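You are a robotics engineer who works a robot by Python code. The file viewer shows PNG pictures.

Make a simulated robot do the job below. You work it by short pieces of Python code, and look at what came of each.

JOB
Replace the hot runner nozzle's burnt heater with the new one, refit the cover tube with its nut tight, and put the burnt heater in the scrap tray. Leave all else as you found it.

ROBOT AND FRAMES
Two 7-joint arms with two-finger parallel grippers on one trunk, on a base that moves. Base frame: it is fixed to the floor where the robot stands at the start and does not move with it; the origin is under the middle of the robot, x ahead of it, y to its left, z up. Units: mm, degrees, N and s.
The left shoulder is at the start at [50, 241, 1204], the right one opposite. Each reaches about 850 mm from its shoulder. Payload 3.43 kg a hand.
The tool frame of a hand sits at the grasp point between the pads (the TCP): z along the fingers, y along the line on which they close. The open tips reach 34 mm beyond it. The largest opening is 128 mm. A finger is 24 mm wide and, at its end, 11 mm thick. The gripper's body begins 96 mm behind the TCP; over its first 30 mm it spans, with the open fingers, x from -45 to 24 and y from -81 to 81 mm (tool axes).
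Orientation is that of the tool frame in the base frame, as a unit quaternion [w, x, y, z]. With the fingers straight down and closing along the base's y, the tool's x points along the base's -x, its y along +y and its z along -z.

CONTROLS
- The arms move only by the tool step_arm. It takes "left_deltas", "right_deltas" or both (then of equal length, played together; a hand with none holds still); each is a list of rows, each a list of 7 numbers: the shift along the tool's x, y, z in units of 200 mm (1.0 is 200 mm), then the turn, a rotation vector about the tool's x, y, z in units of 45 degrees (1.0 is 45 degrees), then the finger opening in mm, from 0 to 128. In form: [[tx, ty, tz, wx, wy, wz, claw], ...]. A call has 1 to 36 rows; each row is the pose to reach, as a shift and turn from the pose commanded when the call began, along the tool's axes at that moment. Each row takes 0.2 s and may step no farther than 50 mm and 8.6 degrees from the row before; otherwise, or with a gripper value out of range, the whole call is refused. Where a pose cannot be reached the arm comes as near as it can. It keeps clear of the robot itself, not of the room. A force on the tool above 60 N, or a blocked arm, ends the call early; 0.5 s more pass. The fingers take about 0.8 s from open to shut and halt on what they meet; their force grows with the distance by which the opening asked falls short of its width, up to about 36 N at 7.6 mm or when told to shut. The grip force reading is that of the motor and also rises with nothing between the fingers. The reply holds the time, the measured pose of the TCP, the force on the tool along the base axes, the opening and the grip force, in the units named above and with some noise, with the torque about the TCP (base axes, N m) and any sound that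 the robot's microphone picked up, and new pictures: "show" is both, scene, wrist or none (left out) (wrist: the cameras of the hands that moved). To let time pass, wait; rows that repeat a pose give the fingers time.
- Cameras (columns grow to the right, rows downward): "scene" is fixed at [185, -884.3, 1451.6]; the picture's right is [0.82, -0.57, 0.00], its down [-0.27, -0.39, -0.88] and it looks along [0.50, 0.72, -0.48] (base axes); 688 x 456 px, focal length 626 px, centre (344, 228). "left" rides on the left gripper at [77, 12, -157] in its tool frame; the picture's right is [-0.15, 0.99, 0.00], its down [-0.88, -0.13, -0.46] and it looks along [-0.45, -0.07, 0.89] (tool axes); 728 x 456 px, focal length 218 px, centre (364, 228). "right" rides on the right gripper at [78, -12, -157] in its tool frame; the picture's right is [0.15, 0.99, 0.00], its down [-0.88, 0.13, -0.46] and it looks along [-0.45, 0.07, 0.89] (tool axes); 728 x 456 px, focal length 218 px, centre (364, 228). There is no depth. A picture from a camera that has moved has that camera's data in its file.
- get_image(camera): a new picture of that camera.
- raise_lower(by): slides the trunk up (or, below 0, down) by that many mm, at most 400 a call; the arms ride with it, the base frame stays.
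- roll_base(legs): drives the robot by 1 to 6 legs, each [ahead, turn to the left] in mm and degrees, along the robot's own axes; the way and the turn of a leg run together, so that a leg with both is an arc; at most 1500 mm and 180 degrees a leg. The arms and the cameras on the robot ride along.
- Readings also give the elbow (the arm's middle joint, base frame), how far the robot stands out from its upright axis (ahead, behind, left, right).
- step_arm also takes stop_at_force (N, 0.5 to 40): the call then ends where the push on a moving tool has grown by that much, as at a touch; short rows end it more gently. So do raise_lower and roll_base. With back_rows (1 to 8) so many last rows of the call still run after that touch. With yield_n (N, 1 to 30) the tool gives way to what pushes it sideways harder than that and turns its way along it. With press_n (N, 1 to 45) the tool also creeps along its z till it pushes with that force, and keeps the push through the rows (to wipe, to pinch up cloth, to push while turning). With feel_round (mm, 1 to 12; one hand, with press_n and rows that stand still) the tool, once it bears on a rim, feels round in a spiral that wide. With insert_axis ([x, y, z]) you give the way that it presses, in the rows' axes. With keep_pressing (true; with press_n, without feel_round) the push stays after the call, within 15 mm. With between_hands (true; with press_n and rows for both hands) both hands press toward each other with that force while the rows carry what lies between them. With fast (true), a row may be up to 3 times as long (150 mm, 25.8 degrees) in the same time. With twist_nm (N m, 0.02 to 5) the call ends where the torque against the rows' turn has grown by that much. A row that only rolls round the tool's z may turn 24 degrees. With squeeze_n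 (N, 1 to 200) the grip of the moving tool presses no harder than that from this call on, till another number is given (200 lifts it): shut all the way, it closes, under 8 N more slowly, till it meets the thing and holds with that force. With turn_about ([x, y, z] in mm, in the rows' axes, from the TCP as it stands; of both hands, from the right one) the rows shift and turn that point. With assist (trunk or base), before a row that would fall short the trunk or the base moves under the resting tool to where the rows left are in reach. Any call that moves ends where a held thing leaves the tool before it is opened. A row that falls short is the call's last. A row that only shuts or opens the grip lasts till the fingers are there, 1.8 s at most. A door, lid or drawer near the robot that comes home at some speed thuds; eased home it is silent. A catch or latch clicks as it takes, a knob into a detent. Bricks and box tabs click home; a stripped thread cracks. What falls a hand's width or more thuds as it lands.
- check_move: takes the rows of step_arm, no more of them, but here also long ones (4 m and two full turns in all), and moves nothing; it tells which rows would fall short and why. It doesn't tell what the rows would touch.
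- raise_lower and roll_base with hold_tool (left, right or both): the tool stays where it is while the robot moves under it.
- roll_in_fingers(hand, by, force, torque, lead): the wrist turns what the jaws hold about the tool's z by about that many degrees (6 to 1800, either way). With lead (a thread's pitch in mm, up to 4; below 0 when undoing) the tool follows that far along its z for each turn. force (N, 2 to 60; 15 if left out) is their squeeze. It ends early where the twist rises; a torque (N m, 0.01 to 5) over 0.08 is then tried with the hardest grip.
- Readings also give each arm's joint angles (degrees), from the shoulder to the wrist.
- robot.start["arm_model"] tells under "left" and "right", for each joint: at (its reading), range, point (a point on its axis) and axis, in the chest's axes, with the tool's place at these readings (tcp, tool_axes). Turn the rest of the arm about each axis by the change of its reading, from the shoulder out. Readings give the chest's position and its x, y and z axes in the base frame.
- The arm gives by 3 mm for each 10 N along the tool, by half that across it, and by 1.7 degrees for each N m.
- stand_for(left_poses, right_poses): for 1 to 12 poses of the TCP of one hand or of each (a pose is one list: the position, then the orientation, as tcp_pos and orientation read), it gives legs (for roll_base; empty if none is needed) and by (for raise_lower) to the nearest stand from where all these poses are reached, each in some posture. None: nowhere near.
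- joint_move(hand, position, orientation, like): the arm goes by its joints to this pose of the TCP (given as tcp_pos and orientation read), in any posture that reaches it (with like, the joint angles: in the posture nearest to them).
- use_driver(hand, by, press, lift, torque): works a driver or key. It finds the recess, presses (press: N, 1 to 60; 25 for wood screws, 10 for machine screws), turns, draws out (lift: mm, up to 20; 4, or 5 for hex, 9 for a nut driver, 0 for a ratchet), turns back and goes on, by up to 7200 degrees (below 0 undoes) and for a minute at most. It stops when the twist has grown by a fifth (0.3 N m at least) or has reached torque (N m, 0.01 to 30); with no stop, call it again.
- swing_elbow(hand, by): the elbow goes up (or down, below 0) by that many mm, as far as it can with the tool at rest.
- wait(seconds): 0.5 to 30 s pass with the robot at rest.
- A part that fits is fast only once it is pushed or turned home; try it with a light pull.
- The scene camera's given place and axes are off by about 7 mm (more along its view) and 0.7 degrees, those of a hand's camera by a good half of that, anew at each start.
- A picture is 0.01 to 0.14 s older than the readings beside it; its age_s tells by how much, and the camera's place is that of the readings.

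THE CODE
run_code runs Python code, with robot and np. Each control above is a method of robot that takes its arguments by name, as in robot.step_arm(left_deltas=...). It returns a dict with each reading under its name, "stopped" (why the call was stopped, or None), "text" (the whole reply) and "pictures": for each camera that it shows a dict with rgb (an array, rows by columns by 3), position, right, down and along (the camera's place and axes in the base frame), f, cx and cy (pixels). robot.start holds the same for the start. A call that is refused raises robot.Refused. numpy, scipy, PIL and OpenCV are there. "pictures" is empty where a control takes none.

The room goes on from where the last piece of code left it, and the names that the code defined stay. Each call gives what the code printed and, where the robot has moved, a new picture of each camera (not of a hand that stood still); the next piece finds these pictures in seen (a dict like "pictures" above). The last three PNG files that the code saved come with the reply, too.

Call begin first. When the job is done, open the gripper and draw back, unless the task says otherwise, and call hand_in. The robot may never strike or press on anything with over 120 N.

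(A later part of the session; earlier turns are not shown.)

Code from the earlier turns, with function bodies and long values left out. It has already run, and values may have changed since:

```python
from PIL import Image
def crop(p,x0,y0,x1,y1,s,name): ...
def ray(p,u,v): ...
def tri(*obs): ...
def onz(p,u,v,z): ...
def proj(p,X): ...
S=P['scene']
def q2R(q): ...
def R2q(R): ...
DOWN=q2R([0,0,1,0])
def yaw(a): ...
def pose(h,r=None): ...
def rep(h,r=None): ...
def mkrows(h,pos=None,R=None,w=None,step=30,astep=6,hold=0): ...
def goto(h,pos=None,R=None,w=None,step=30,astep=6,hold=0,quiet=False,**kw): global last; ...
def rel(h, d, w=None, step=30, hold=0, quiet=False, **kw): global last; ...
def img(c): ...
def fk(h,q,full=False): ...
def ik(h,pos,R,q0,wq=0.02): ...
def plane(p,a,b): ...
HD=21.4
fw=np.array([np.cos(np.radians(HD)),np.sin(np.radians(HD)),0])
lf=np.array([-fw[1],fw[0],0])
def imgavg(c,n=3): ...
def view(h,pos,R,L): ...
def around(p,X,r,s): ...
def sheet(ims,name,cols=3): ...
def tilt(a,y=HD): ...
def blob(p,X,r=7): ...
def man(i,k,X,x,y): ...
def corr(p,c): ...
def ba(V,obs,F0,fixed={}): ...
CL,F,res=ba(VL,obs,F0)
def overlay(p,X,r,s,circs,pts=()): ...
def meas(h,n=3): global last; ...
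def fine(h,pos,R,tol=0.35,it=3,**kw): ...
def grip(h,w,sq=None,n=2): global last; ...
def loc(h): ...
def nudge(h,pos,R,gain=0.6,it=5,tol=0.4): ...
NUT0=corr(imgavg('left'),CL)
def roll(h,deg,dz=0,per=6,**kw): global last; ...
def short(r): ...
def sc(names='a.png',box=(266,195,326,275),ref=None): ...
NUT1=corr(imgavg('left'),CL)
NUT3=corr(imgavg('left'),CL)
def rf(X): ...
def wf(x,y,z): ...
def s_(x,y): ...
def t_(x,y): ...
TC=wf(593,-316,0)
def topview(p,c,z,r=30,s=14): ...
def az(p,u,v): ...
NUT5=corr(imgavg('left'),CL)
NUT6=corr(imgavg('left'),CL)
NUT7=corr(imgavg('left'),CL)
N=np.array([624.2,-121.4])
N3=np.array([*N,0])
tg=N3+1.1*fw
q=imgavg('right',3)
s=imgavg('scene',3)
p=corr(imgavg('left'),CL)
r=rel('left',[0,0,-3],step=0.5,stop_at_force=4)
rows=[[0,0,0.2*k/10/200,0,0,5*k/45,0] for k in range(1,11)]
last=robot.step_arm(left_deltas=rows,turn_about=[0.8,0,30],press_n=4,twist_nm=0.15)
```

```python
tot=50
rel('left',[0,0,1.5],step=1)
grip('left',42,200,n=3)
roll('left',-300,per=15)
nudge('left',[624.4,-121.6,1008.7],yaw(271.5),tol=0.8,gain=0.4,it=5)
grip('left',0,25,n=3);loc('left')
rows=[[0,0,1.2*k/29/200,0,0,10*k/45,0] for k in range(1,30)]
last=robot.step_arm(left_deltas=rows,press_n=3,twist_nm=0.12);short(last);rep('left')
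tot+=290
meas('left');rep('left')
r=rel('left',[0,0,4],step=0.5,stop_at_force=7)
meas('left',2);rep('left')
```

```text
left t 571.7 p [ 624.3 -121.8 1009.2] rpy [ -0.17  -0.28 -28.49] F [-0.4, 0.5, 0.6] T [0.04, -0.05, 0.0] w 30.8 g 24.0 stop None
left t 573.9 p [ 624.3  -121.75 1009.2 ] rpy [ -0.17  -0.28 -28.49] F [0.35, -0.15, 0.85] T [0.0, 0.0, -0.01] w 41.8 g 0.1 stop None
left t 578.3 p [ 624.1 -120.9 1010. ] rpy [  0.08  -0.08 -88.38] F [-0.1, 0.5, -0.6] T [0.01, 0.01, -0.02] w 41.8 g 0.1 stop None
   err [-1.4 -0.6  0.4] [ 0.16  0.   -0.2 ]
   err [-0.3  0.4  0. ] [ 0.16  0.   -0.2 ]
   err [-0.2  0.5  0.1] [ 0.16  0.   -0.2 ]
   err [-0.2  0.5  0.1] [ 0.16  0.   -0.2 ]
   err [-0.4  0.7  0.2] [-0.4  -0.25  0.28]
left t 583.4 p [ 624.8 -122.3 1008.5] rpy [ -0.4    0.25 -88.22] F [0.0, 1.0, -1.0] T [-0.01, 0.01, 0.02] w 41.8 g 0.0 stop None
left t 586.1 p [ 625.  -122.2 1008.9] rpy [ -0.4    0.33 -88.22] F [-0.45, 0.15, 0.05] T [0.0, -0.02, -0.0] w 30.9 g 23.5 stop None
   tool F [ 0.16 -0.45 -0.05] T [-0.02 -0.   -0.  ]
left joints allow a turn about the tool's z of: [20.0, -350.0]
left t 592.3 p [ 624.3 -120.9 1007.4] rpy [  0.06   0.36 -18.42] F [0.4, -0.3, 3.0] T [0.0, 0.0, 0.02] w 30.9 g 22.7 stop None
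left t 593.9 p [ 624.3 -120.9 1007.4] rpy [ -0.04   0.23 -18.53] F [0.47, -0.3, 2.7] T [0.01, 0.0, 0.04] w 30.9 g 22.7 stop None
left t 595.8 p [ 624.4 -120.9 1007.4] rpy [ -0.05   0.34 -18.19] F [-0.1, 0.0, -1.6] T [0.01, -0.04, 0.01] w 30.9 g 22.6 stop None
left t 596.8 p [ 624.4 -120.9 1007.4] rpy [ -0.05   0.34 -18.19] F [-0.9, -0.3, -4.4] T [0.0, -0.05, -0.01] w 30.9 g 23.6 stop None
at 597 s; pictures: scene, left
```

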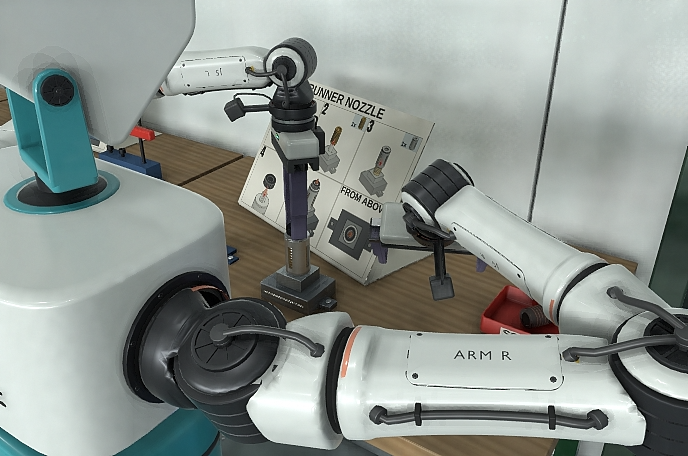

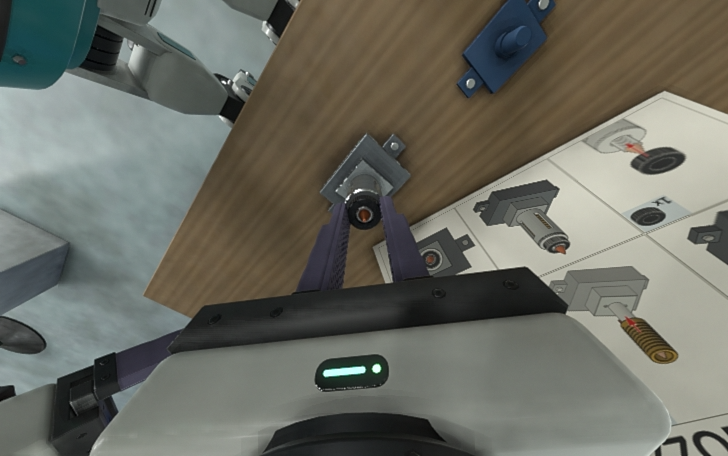

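```python
rel('left',[0,0,-2.2],step=1)
def stroke(back=290,turn=290,tw=0.12,sq=25):
    global last
    z=pose('left')[0][2]
    grip('left',42,200,n=3)
    roll('left',-back,per=15)
    yw=(pose('left')[1]*DOWN.inv()).as_euler('xyz',degrees=True)[2]
    nudge('left',[624.5,-121.6,z],yaw(yw),tol=1.0,gain=0.4,it=4)
    grip('left',0,sq,n=3)
    y0=pose('left')[1];n=int(turn/8)
    rows=[[0,0,1.5*turn/360*k/n/200,0,0,turn*k/n/45,0] for k in range(1,n+1)]
    last=robot.step_arm(left_deltas=rows,press_n=2,twist_nm=tw);short(last);rep('left')
    st=last['stopped']
    d=(-(pose('left')[1]*y0.inv()).as_euler('xyz',degrees=True)[2])%360
    meas('left',2);rep('left');print('turned',d,last['left_joint angles'][6])
    return st,d
for i in range(4):
    st,d=stroke(288,288);tot+=d
    if st:break
    rel('left',[0,0,0.7],quiet=True)
print(tot)
```

```text
left t 597.9 p [ 624.3 -120.9 1007.4] rpy [  0.08   0.24 -18.19] F [-0.2, 0.9, -0.4] T [0.01, 0.06, -0.01] w 30.9 g 23.3 stop None
left t 600.7 p [ 623.8  -121.65 1008.35] rpy [  0.08   0.24 -18.19] F [-0.15, 0.25, 0.25] T [-0.02, 0.0, -0.0] w 41.9 g 0.0 stop None
left t 605.1 p [ 625.9 -121.7 1007.4] rpy [ -0.24   0.08 -90.16] F [0.6, -0.7, 0.5] T [0.0, 0.0, -0.01] w 41.9 g 0.1 stop None
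   err [-1.3  0.   0. ] [-0.32  0.   -0.32]
   err [ 1.8  0.9 -0.9] [-0.32  0.   -0.32]
   err [ 0.8  0.  -1.1] [-0.16  0.32  0.  ]
   err [ 0.7 -1.3  0.6] [ 0.16 -0.16  0.  ]
left t 609.7 p [ 623.8 -120.3 1006.8] rpy [  0.16   0.16 -90.16] F [0.7, -0.2, -0.1] T [0.01, 0.0, 0.02] w 41.9 g 0.0 stop None
left t 612.7 p [ 623.6 -120.3 1006.7] rpy [  0.08   0.08 -90.16] F [-0.5, -0.55, -0.3] T [-0.0, 0.0, -0.01] w 31.0 g 21.4 stop None
left joints allow a turn about the tool's z of: [20.0, -350.0]
left t 620.3 p [ 624.2 -121.4 1005.8] rpy [ -0.1   -0.13 -17.95] F [0.1, -0.8, -0.2] T [-0.03, 0.01, 0.04] w 30.4 g 20.8 stop None
left t 621.4 p [ 624.2 -121.4 1005.8] rpy [ -0.04  -0.12 -17.89] F [0.15, -0.1, 0.4] T [-0.0, -0.02, -0.01] w 30.4 g 20.8 stop None
turned 287.78352361197517 -149.1
left t 623.8 p [ 623.7 -120.6 1005.8] rpy [  0.02  -0.11 -17.83] F [0.95, 0.6, -0.15] T [0.02, -0.02, -0.02] w 41.9 g 0.2 stop None
left t 628.2 p [ 624.  -120.6 1004.6] rpy [  0.     0.32 -89.92] F [0.5, -0.2, 0.4] T [0.0, 0.0, 0.0] w 41.9 g 0.1 stop None
   err [ 0.3 -0.7  0.2] [ 0.08 -0.24 -0.41]
   err [ 0.3 -0.7  0.2] [ 0.08 -0.24 -0.41]
   err [-0.8  0.5  0. ] [-0.32  0.16  0.08]
   err [-1.1 -1.   0.7] [0.16 0.16 0.24]
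left t 632.6 p [ 625.6 -120.6 1005.1] rpy [  0.16  -0.16 -89.68] F [-0.4, 0.4, 0.1] T [0.01, -0.02, -0.01] w 41.9 g 0.2 stop None
left t 635.5 p [ 625.4 -120.7 1005.1] rpy [  0.16  -0.16 -89.68] F [0.45, 0.5, 0.15] T [-0.01, -0.02, 0.02] w 30.6 g 21.7 stop None
left joints allow a turn about the tool's z of: [20.0, -350.0]
left t 643.1 p [ 623.5 -120.2 1004.5] rpy [  0.02  -0.11 -17.95] F [-0.2, 0.2, 3.1] T [-0.05, 0.05, 0.07] w 30.6 g 21.5 stop None
left t 644.2 p [ 623.5 -120.2 1004.5] rpy [  0.02  -0.11 -17.95] F [1.2, -0.1, 3.4] T [-0.01, 0.04, 0.05] w 30.6 g 20.9 stop None
turned 288.2694884145701 -148.9
left t 646.7 p [ 624.8 -120.9 1004.3] rpy [  0.02  -0.11 -17.89] F [0.25, 0.4, 0.1] T [0.02, 0.0, -0.02] w 41.7 g 0.0 stop None
left t 651.1 p [ 622.6 -121.8 1005.2] rpy [  0.32  -0.   -89.84] F [-0.3, 0.5, -0.1] T [0.01, 0.05, 0.01] w 41.7 g 0.0 stop None
   err [ 0.  -1.1  0.2] [ 0.41  0.08 -0.16]
   err [-0.3 -1.1  0.2] [-0.32  0.16 -0.16]
   err [1.7 0.3 0.9] [-0.32  0.16 -0.16]
   err [-2.2  1.6 -1.5] [ 0.08 -0.24  0.32]
left t 655.3 p [ 626.7 -123.2 1006. ] rpy [  0.08   0.24 -89.51] F [-0.5, 0.1, -0.7] T [-0.01, -0.02, 0.01] w 41.7 g 0.0 stop None
left t 657.9 p [ 624.9 -123.2 1006.1] rpy [  0.08  -0.08 -89.51] F [-2.95, 0.6, 0.45] T [-0.02, 0.0, 0.02] w 30.7 g 20.1 stop None
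left joints allow a turn about the tool's z of: [140.0, -230.0]
stopped in row 23 (left hand): the torque grew by the amount asked; the commanded pose is now the measured one
left t 662.9 p [ 622.6 -120.1 1004.8] rpy [ -0.03  -0.32 102.25] F [-0.3, -0.3, -1.2] T [0.02, 0.01, -0.16] w 30.7 g 19.9 stop stopped in row 23 (left hand): the torque grew by the amount asked; the commanded pose is now the measured one
left t 664.0 p [ 622.6 -120.1 1004.8] rpy [  0.    -0.37 102.34] F [0.05, -1.05, 0.05] T [0.04, 0.04, -0.09] w 30.7 g 20.1 stop None
turned 168.23559476566297 -29.1
1084.2886067922082
at 664 s; pictures: scene, left
```

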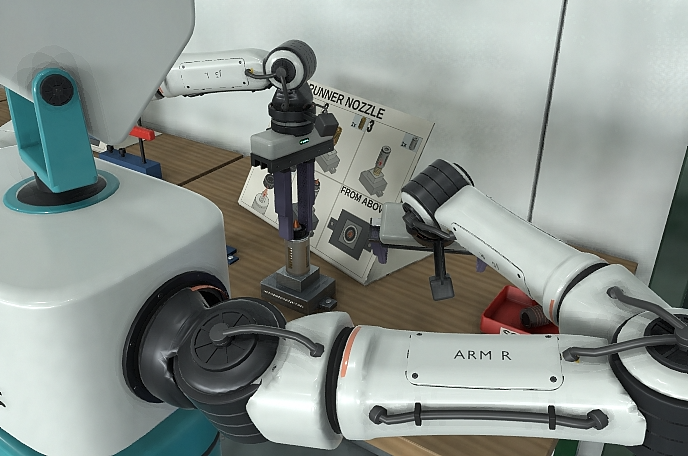

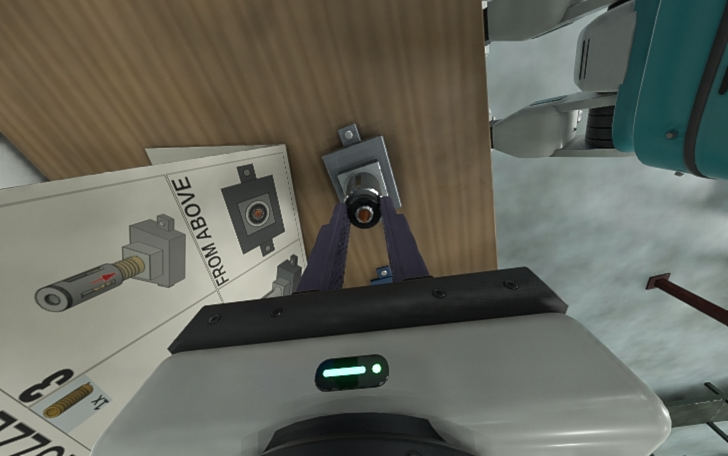

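```python
grip('left',42,200,n=3)
nudge('left',[624.3,-121.5,1004.3],yaw(102),tol=1.0,gain=0.4,it=4)
grip('left',0,200,n=3)
for i in range(25):
    r=roll('left',1.5);meas('left',1)
    T=(r['left_wrist_torque'][2]+last['left_wrist_torque'][2])/2
    if 'sound' in r['text'] or 'heard' in r['text']:short(r)
    if T>0.3:break
rep('left')
```

```text
left t 666.0 p [ 622.6  -120.05 1004.8 ] rpy [  0.04  -0.41 102.34] F [-0.2, 0.0, -0.2] T [-0.01, 0.0, 0.0] w 41.7 g 0.1 stop None
   err [ 0.  -0.4  0.7] [0.04 0.41 0.34]
   err [ 0.  -0.5  0.6] [0.04 0.41 0.34]
   err [-1.6 -0.5 -1.2] [0.04 0.41 0.34]
   err [0.2 0.1 0. ] [-0.32 -0.03  0.02]
left t 670.1 p [ 624.1 -121.6 1004.3] rpy [ -0.32   0.03 102.02] F [-0.2, 0.0, -0.3] T [0.01, 0.0, 0.0] w 41.7 g 0.0 stop None
left t 672.3 p [ 624.1 -121.7 1004.3] rpy [ -0.32   0.03 101.93] F [-0.1, -0.05, -0.5] T [-0.04, 0.02, 0.04] w 30.3 g 35.8 stop None
left t 673.0 p [ 624.1 -121.7 1004.3] rpy [ -0.25  -0.06 100.71] F [-0.4, -2.3, -0.3] T [0.03, -0.08, 0.19] w 30.3 g 35.6 stop None
left t 673.9 p [ 624.1 -121.7 1004.3] rpy [-0.25 -0.06 99.49] F [0.1, -0.4, -1.2] T [-0.01, 0.01, 0.22] w 30.3 g 36.0 stop None
left t 674.9 p [ 624.1 -121.6 1004.3] rpy [-0.32  0.02 97.87] F [-0.3, 0.3, 0.6] T [0.1, 0.02, 0.18] w 30.3 g 35.8 stop None
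left t 675.8 p [ 624.1 -121.6 1004.3] rpy [-0.32  0.02 96.65] F [0.0, 0.1, -0.5] T [0.0, -0.03, 0.2] w 30.3 g 36.2 stop None
left t 676.7 p [ 624.1 -121.6 1004.3] rpy [-0.49  0.02 94.94] F [1.0, -0.4, -0.4] T [0.08, 0.06, 0.24] w 30.3 g 35.5 stop None
left t 677.6 p [ 624.1 -121.6 1004.3] rpy [-0.32  0.01 93.81] F [-1.3, 0.8, -0.5] T [0.04, 0.02, 0.25] w 30.3 g 36.2 stop None
left t 678.5 p [ 624.1 -121.6 1004.3] rpy [-0.24 -0.08 92.19] F [-2.2, 1.5, 0.2] T [-0.05, 0.0, 0.25] w 30.3 g 36.3 stop None
left t 679.4 p [ 624.1 -121.6 1004.3] rpy [-0.32  0.   90.57] F [-2.3, 2.0, 0.3] T [-0.02, 0.02, 0.3] w 30.3 g 36.0 stop None
left t 680.3 p [ 624.1 -121.6 1004.3] rpy [-0.32 -0.   89.27] F [-1.2, 0.3, 0.0] T [0.01, 0.06, 0.28] w 30.3 g 35.7 stop None
left t 681.3 p [ 624.1 -121.6 1004.3] rpy [-0.32 -0.01 87.81] F [0.2, 0.1, -0.7] T [-0.04, 0.0, 0.27] w 30.3 g 36.5 stop None
left t 682.3 p [ 624.1 -121.6 1004.3] rpy [-0.4  -0.09 86.11] F [-3.0, -0.2, -0.7] T [0.02, 0.04, 0.33] w 30.3 g 35.7 stop None
left t 683.2 p [ 624.1 -121.6 1004.3] rpy [-0.25  0.07 84.81] F [-1.5, -0.8, -0.6] T [-0.01, 0.0, 0.36] w 30.3 g 36.1 stop None
left t 683.7 p [ 624.1 -121.6 1004.3] rpy [-0.32 -0.02 84.65] F [0.1, -0.3, 0.6] T [-0.03, -0.03, 0.26] w 30.3 g 36.5 stop None
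at 684 s; pictures: scene, left
```

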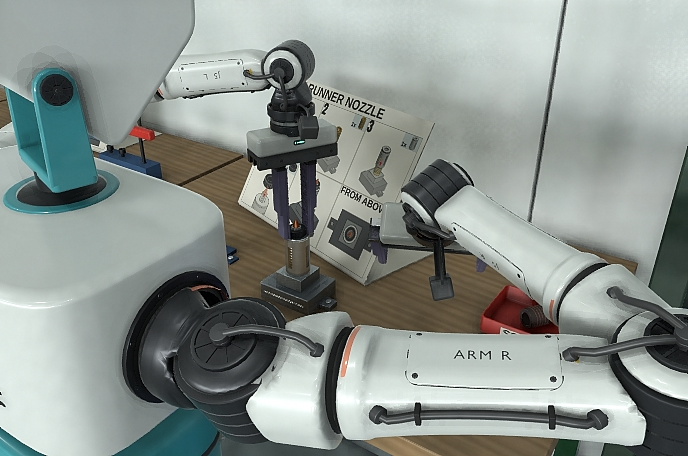

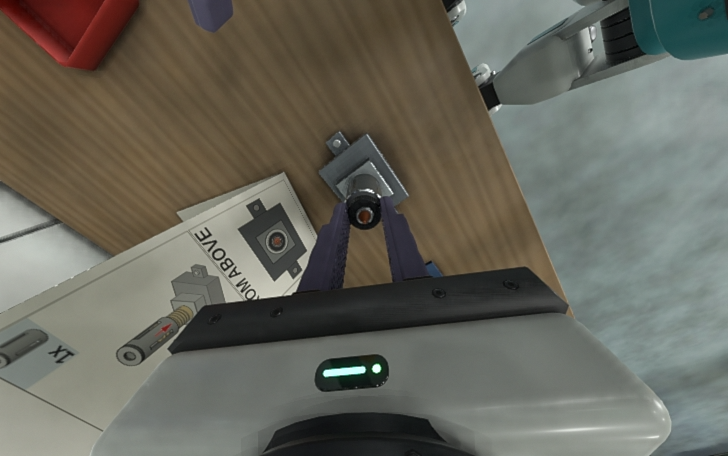

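```python
grip('left',50,n=4);short(last)
rel('left',[0,0,60],step=10)
goto('left',N3+120*lf-30*fw+[0,0,1075],yaw(HD),w=128,step=20)
S4=sc(box=(271,210,321,285),ref=S)
p=corr(imgavg('left'),CL);around(p,[*N,945],60,7)[0].save('b.png')
```

```text
left t 686.1 p [ 624.1 -121.6 1004.3] rpy [-0.25  0.07 84.08] F [-0.15, 0.15, 0.05] T [-0.0, 0.01, 0.04] w 50.2 g 0.0 stop None

left t 687.7 p [ 622.8 -123.2 1064.8] rpy [-0.41  0.06 84.08] F [-0.5, -0.4, 0.2] T [-0.02, 0.04, 0.0] w 50.2 g 0.2 stop None
left t 690.3 p [ 556.2  -18.9 1075.7] rpy [ 0.15  0.2  21.2 ] F [0.0, -0.4, -0.5] T [0.0, 0.04, -0.01] w 127.7 g 0.1 stop None
at 690 s; pictures: scene, left, a.png, b.png
```

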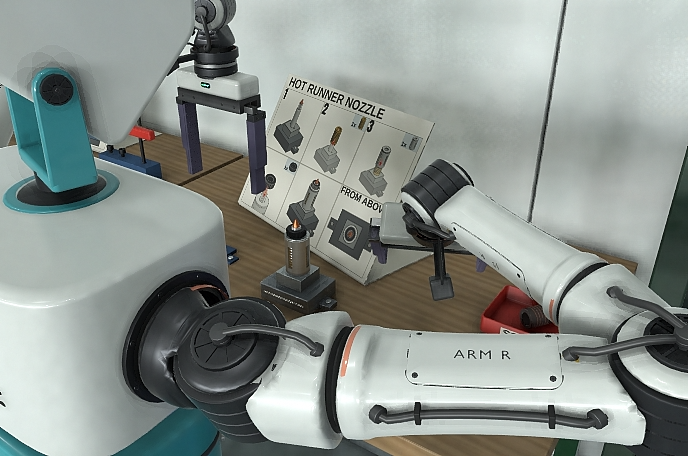

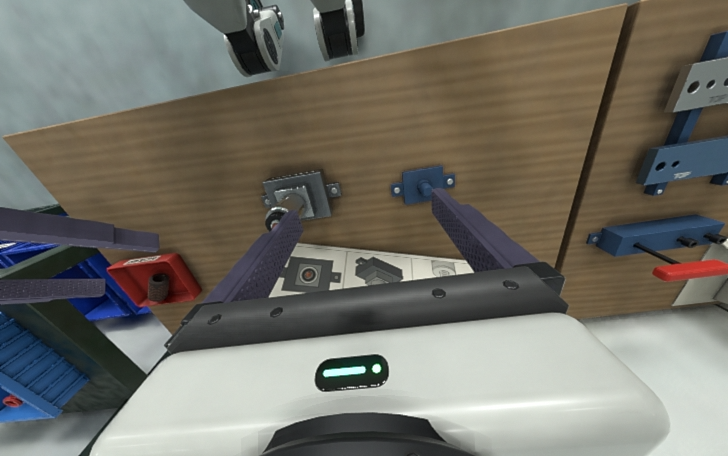

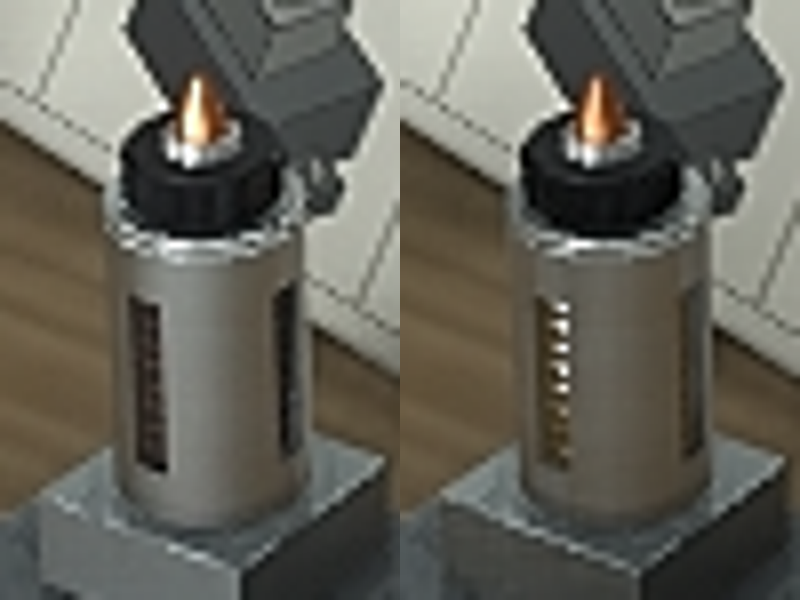

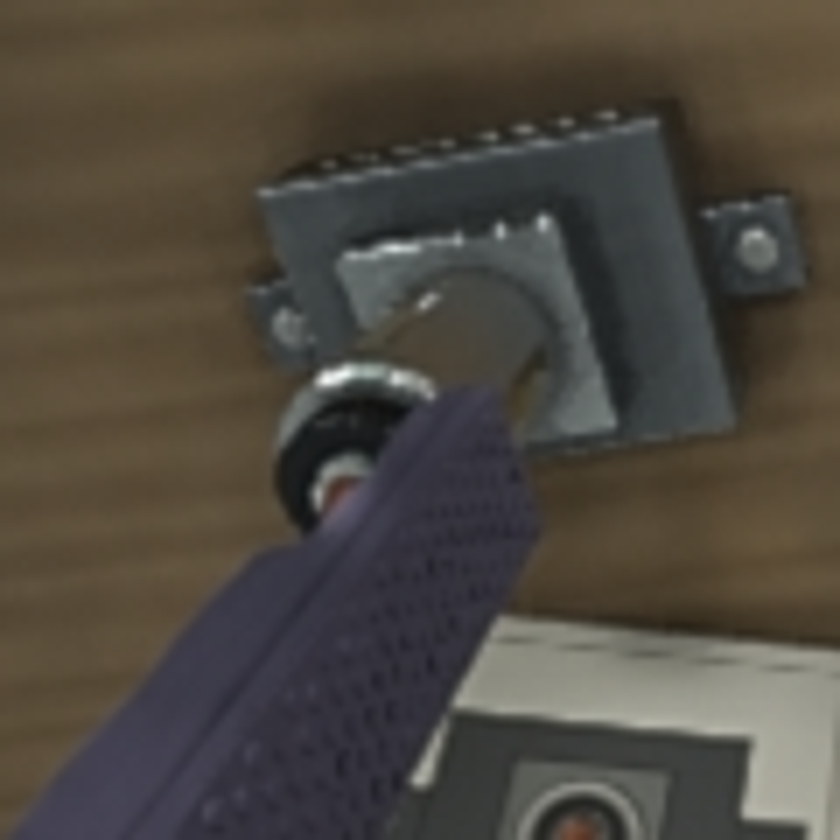

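```python
last=robot.raise_lower(by=80)
goto('right',wf(430,-220,1150),yaw(HD),step=20,astep=5)
goto('left',wf(400,200,1150),yaw(HD),step=20)
L=imgavg('left');Rr=imgavg('right')
around(Rr,TC+[0,0,865],55,7)[0].save('a.png')
last=robot.roll_base(legs=[[-300,0]]);short(last)
S5=imgavg('scene')
sheet([Image.fromarray(x['rgb']) for x in (S,S5)],'b.png',1)
```

```text
right t 694.4 p [ 686.  -373.3 1152.4] rpy [ 0.09 -0.13 21.32] F [-1.1, 0.5, 0.0] T [0.01, 0.01, 0.0] w 128.0 g 0.0 stop None
left t 695.5 p [ 506.1    5.6 1148.6] rpy [ 0.11 -0.02 21.43] F [0.6, 0.2, -0.4] T [0.02, 0.05, 0.0] w 127.7 g 0.1 stop None
at 698 s; pictures: scene, right, left, a.png, b.png
```

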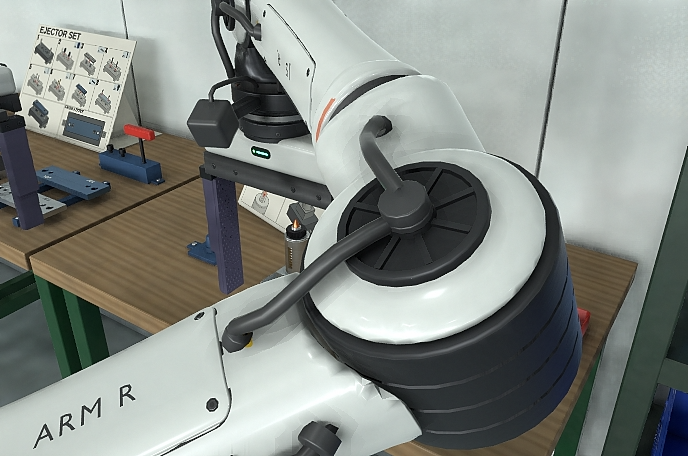

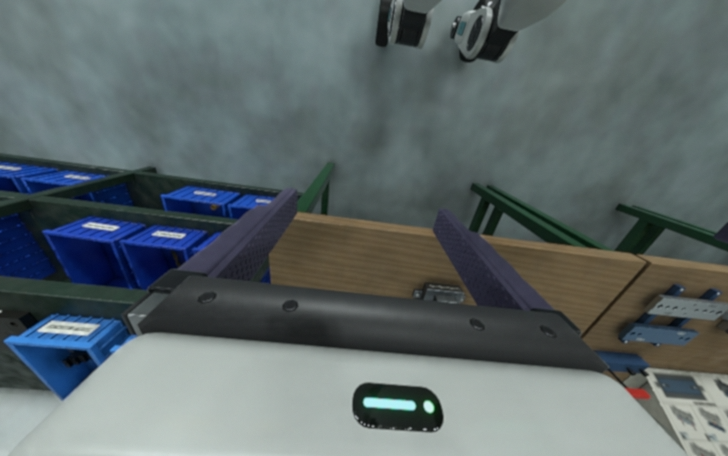

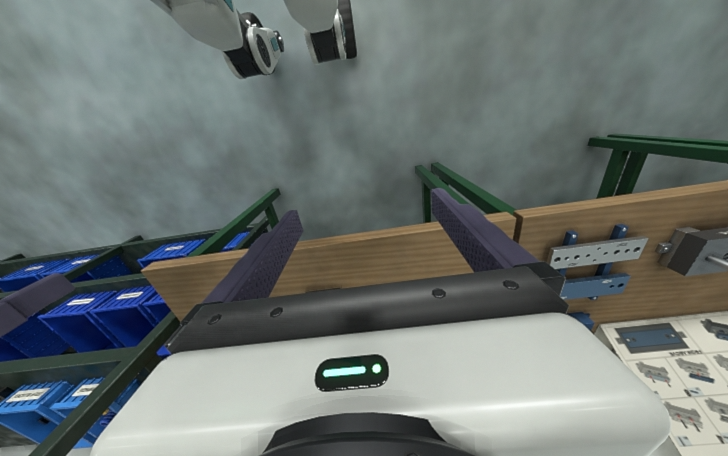

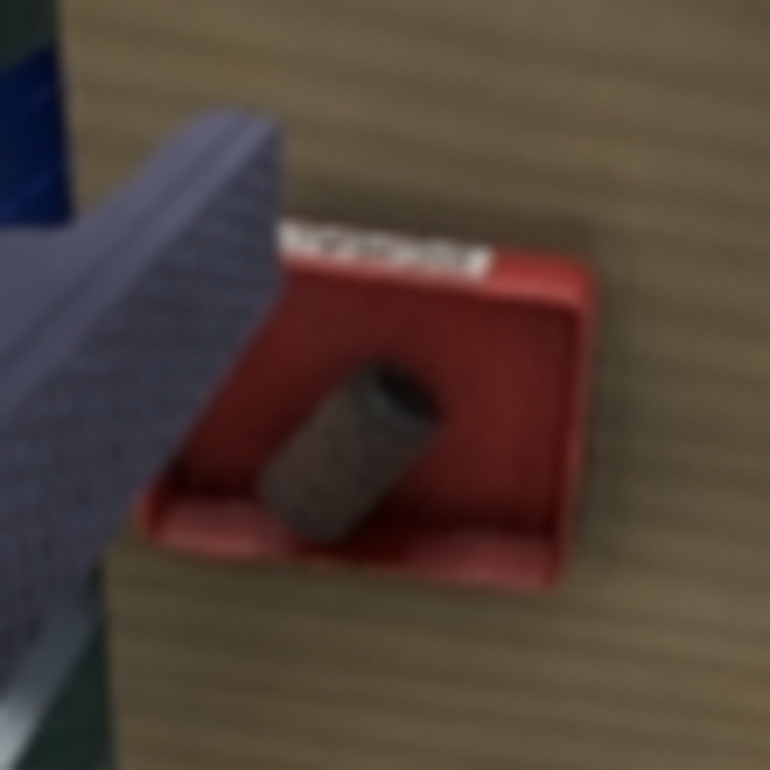

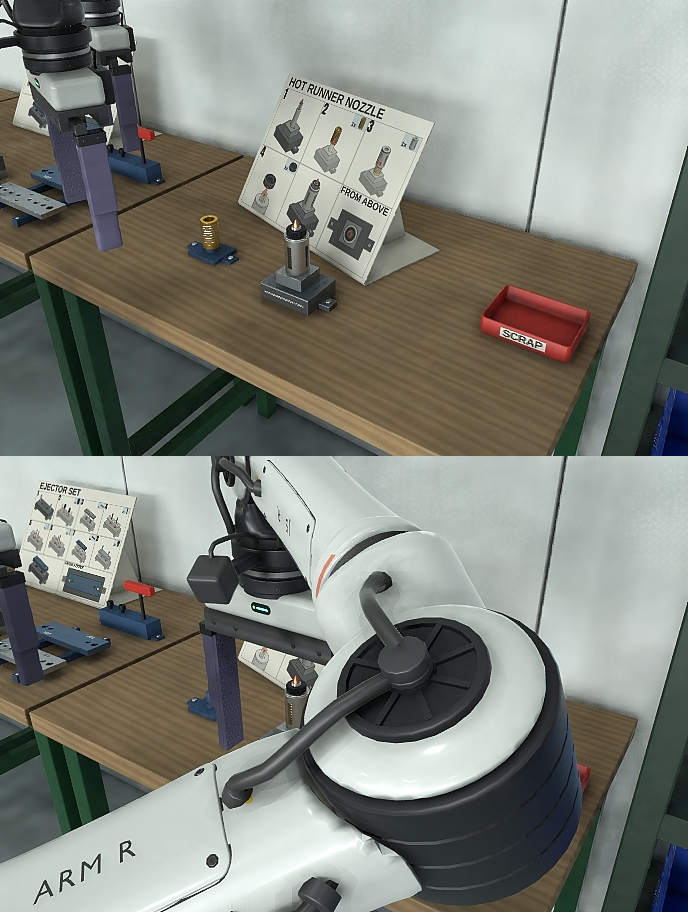

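Request:
hand_in()

```text
Handed in.
```

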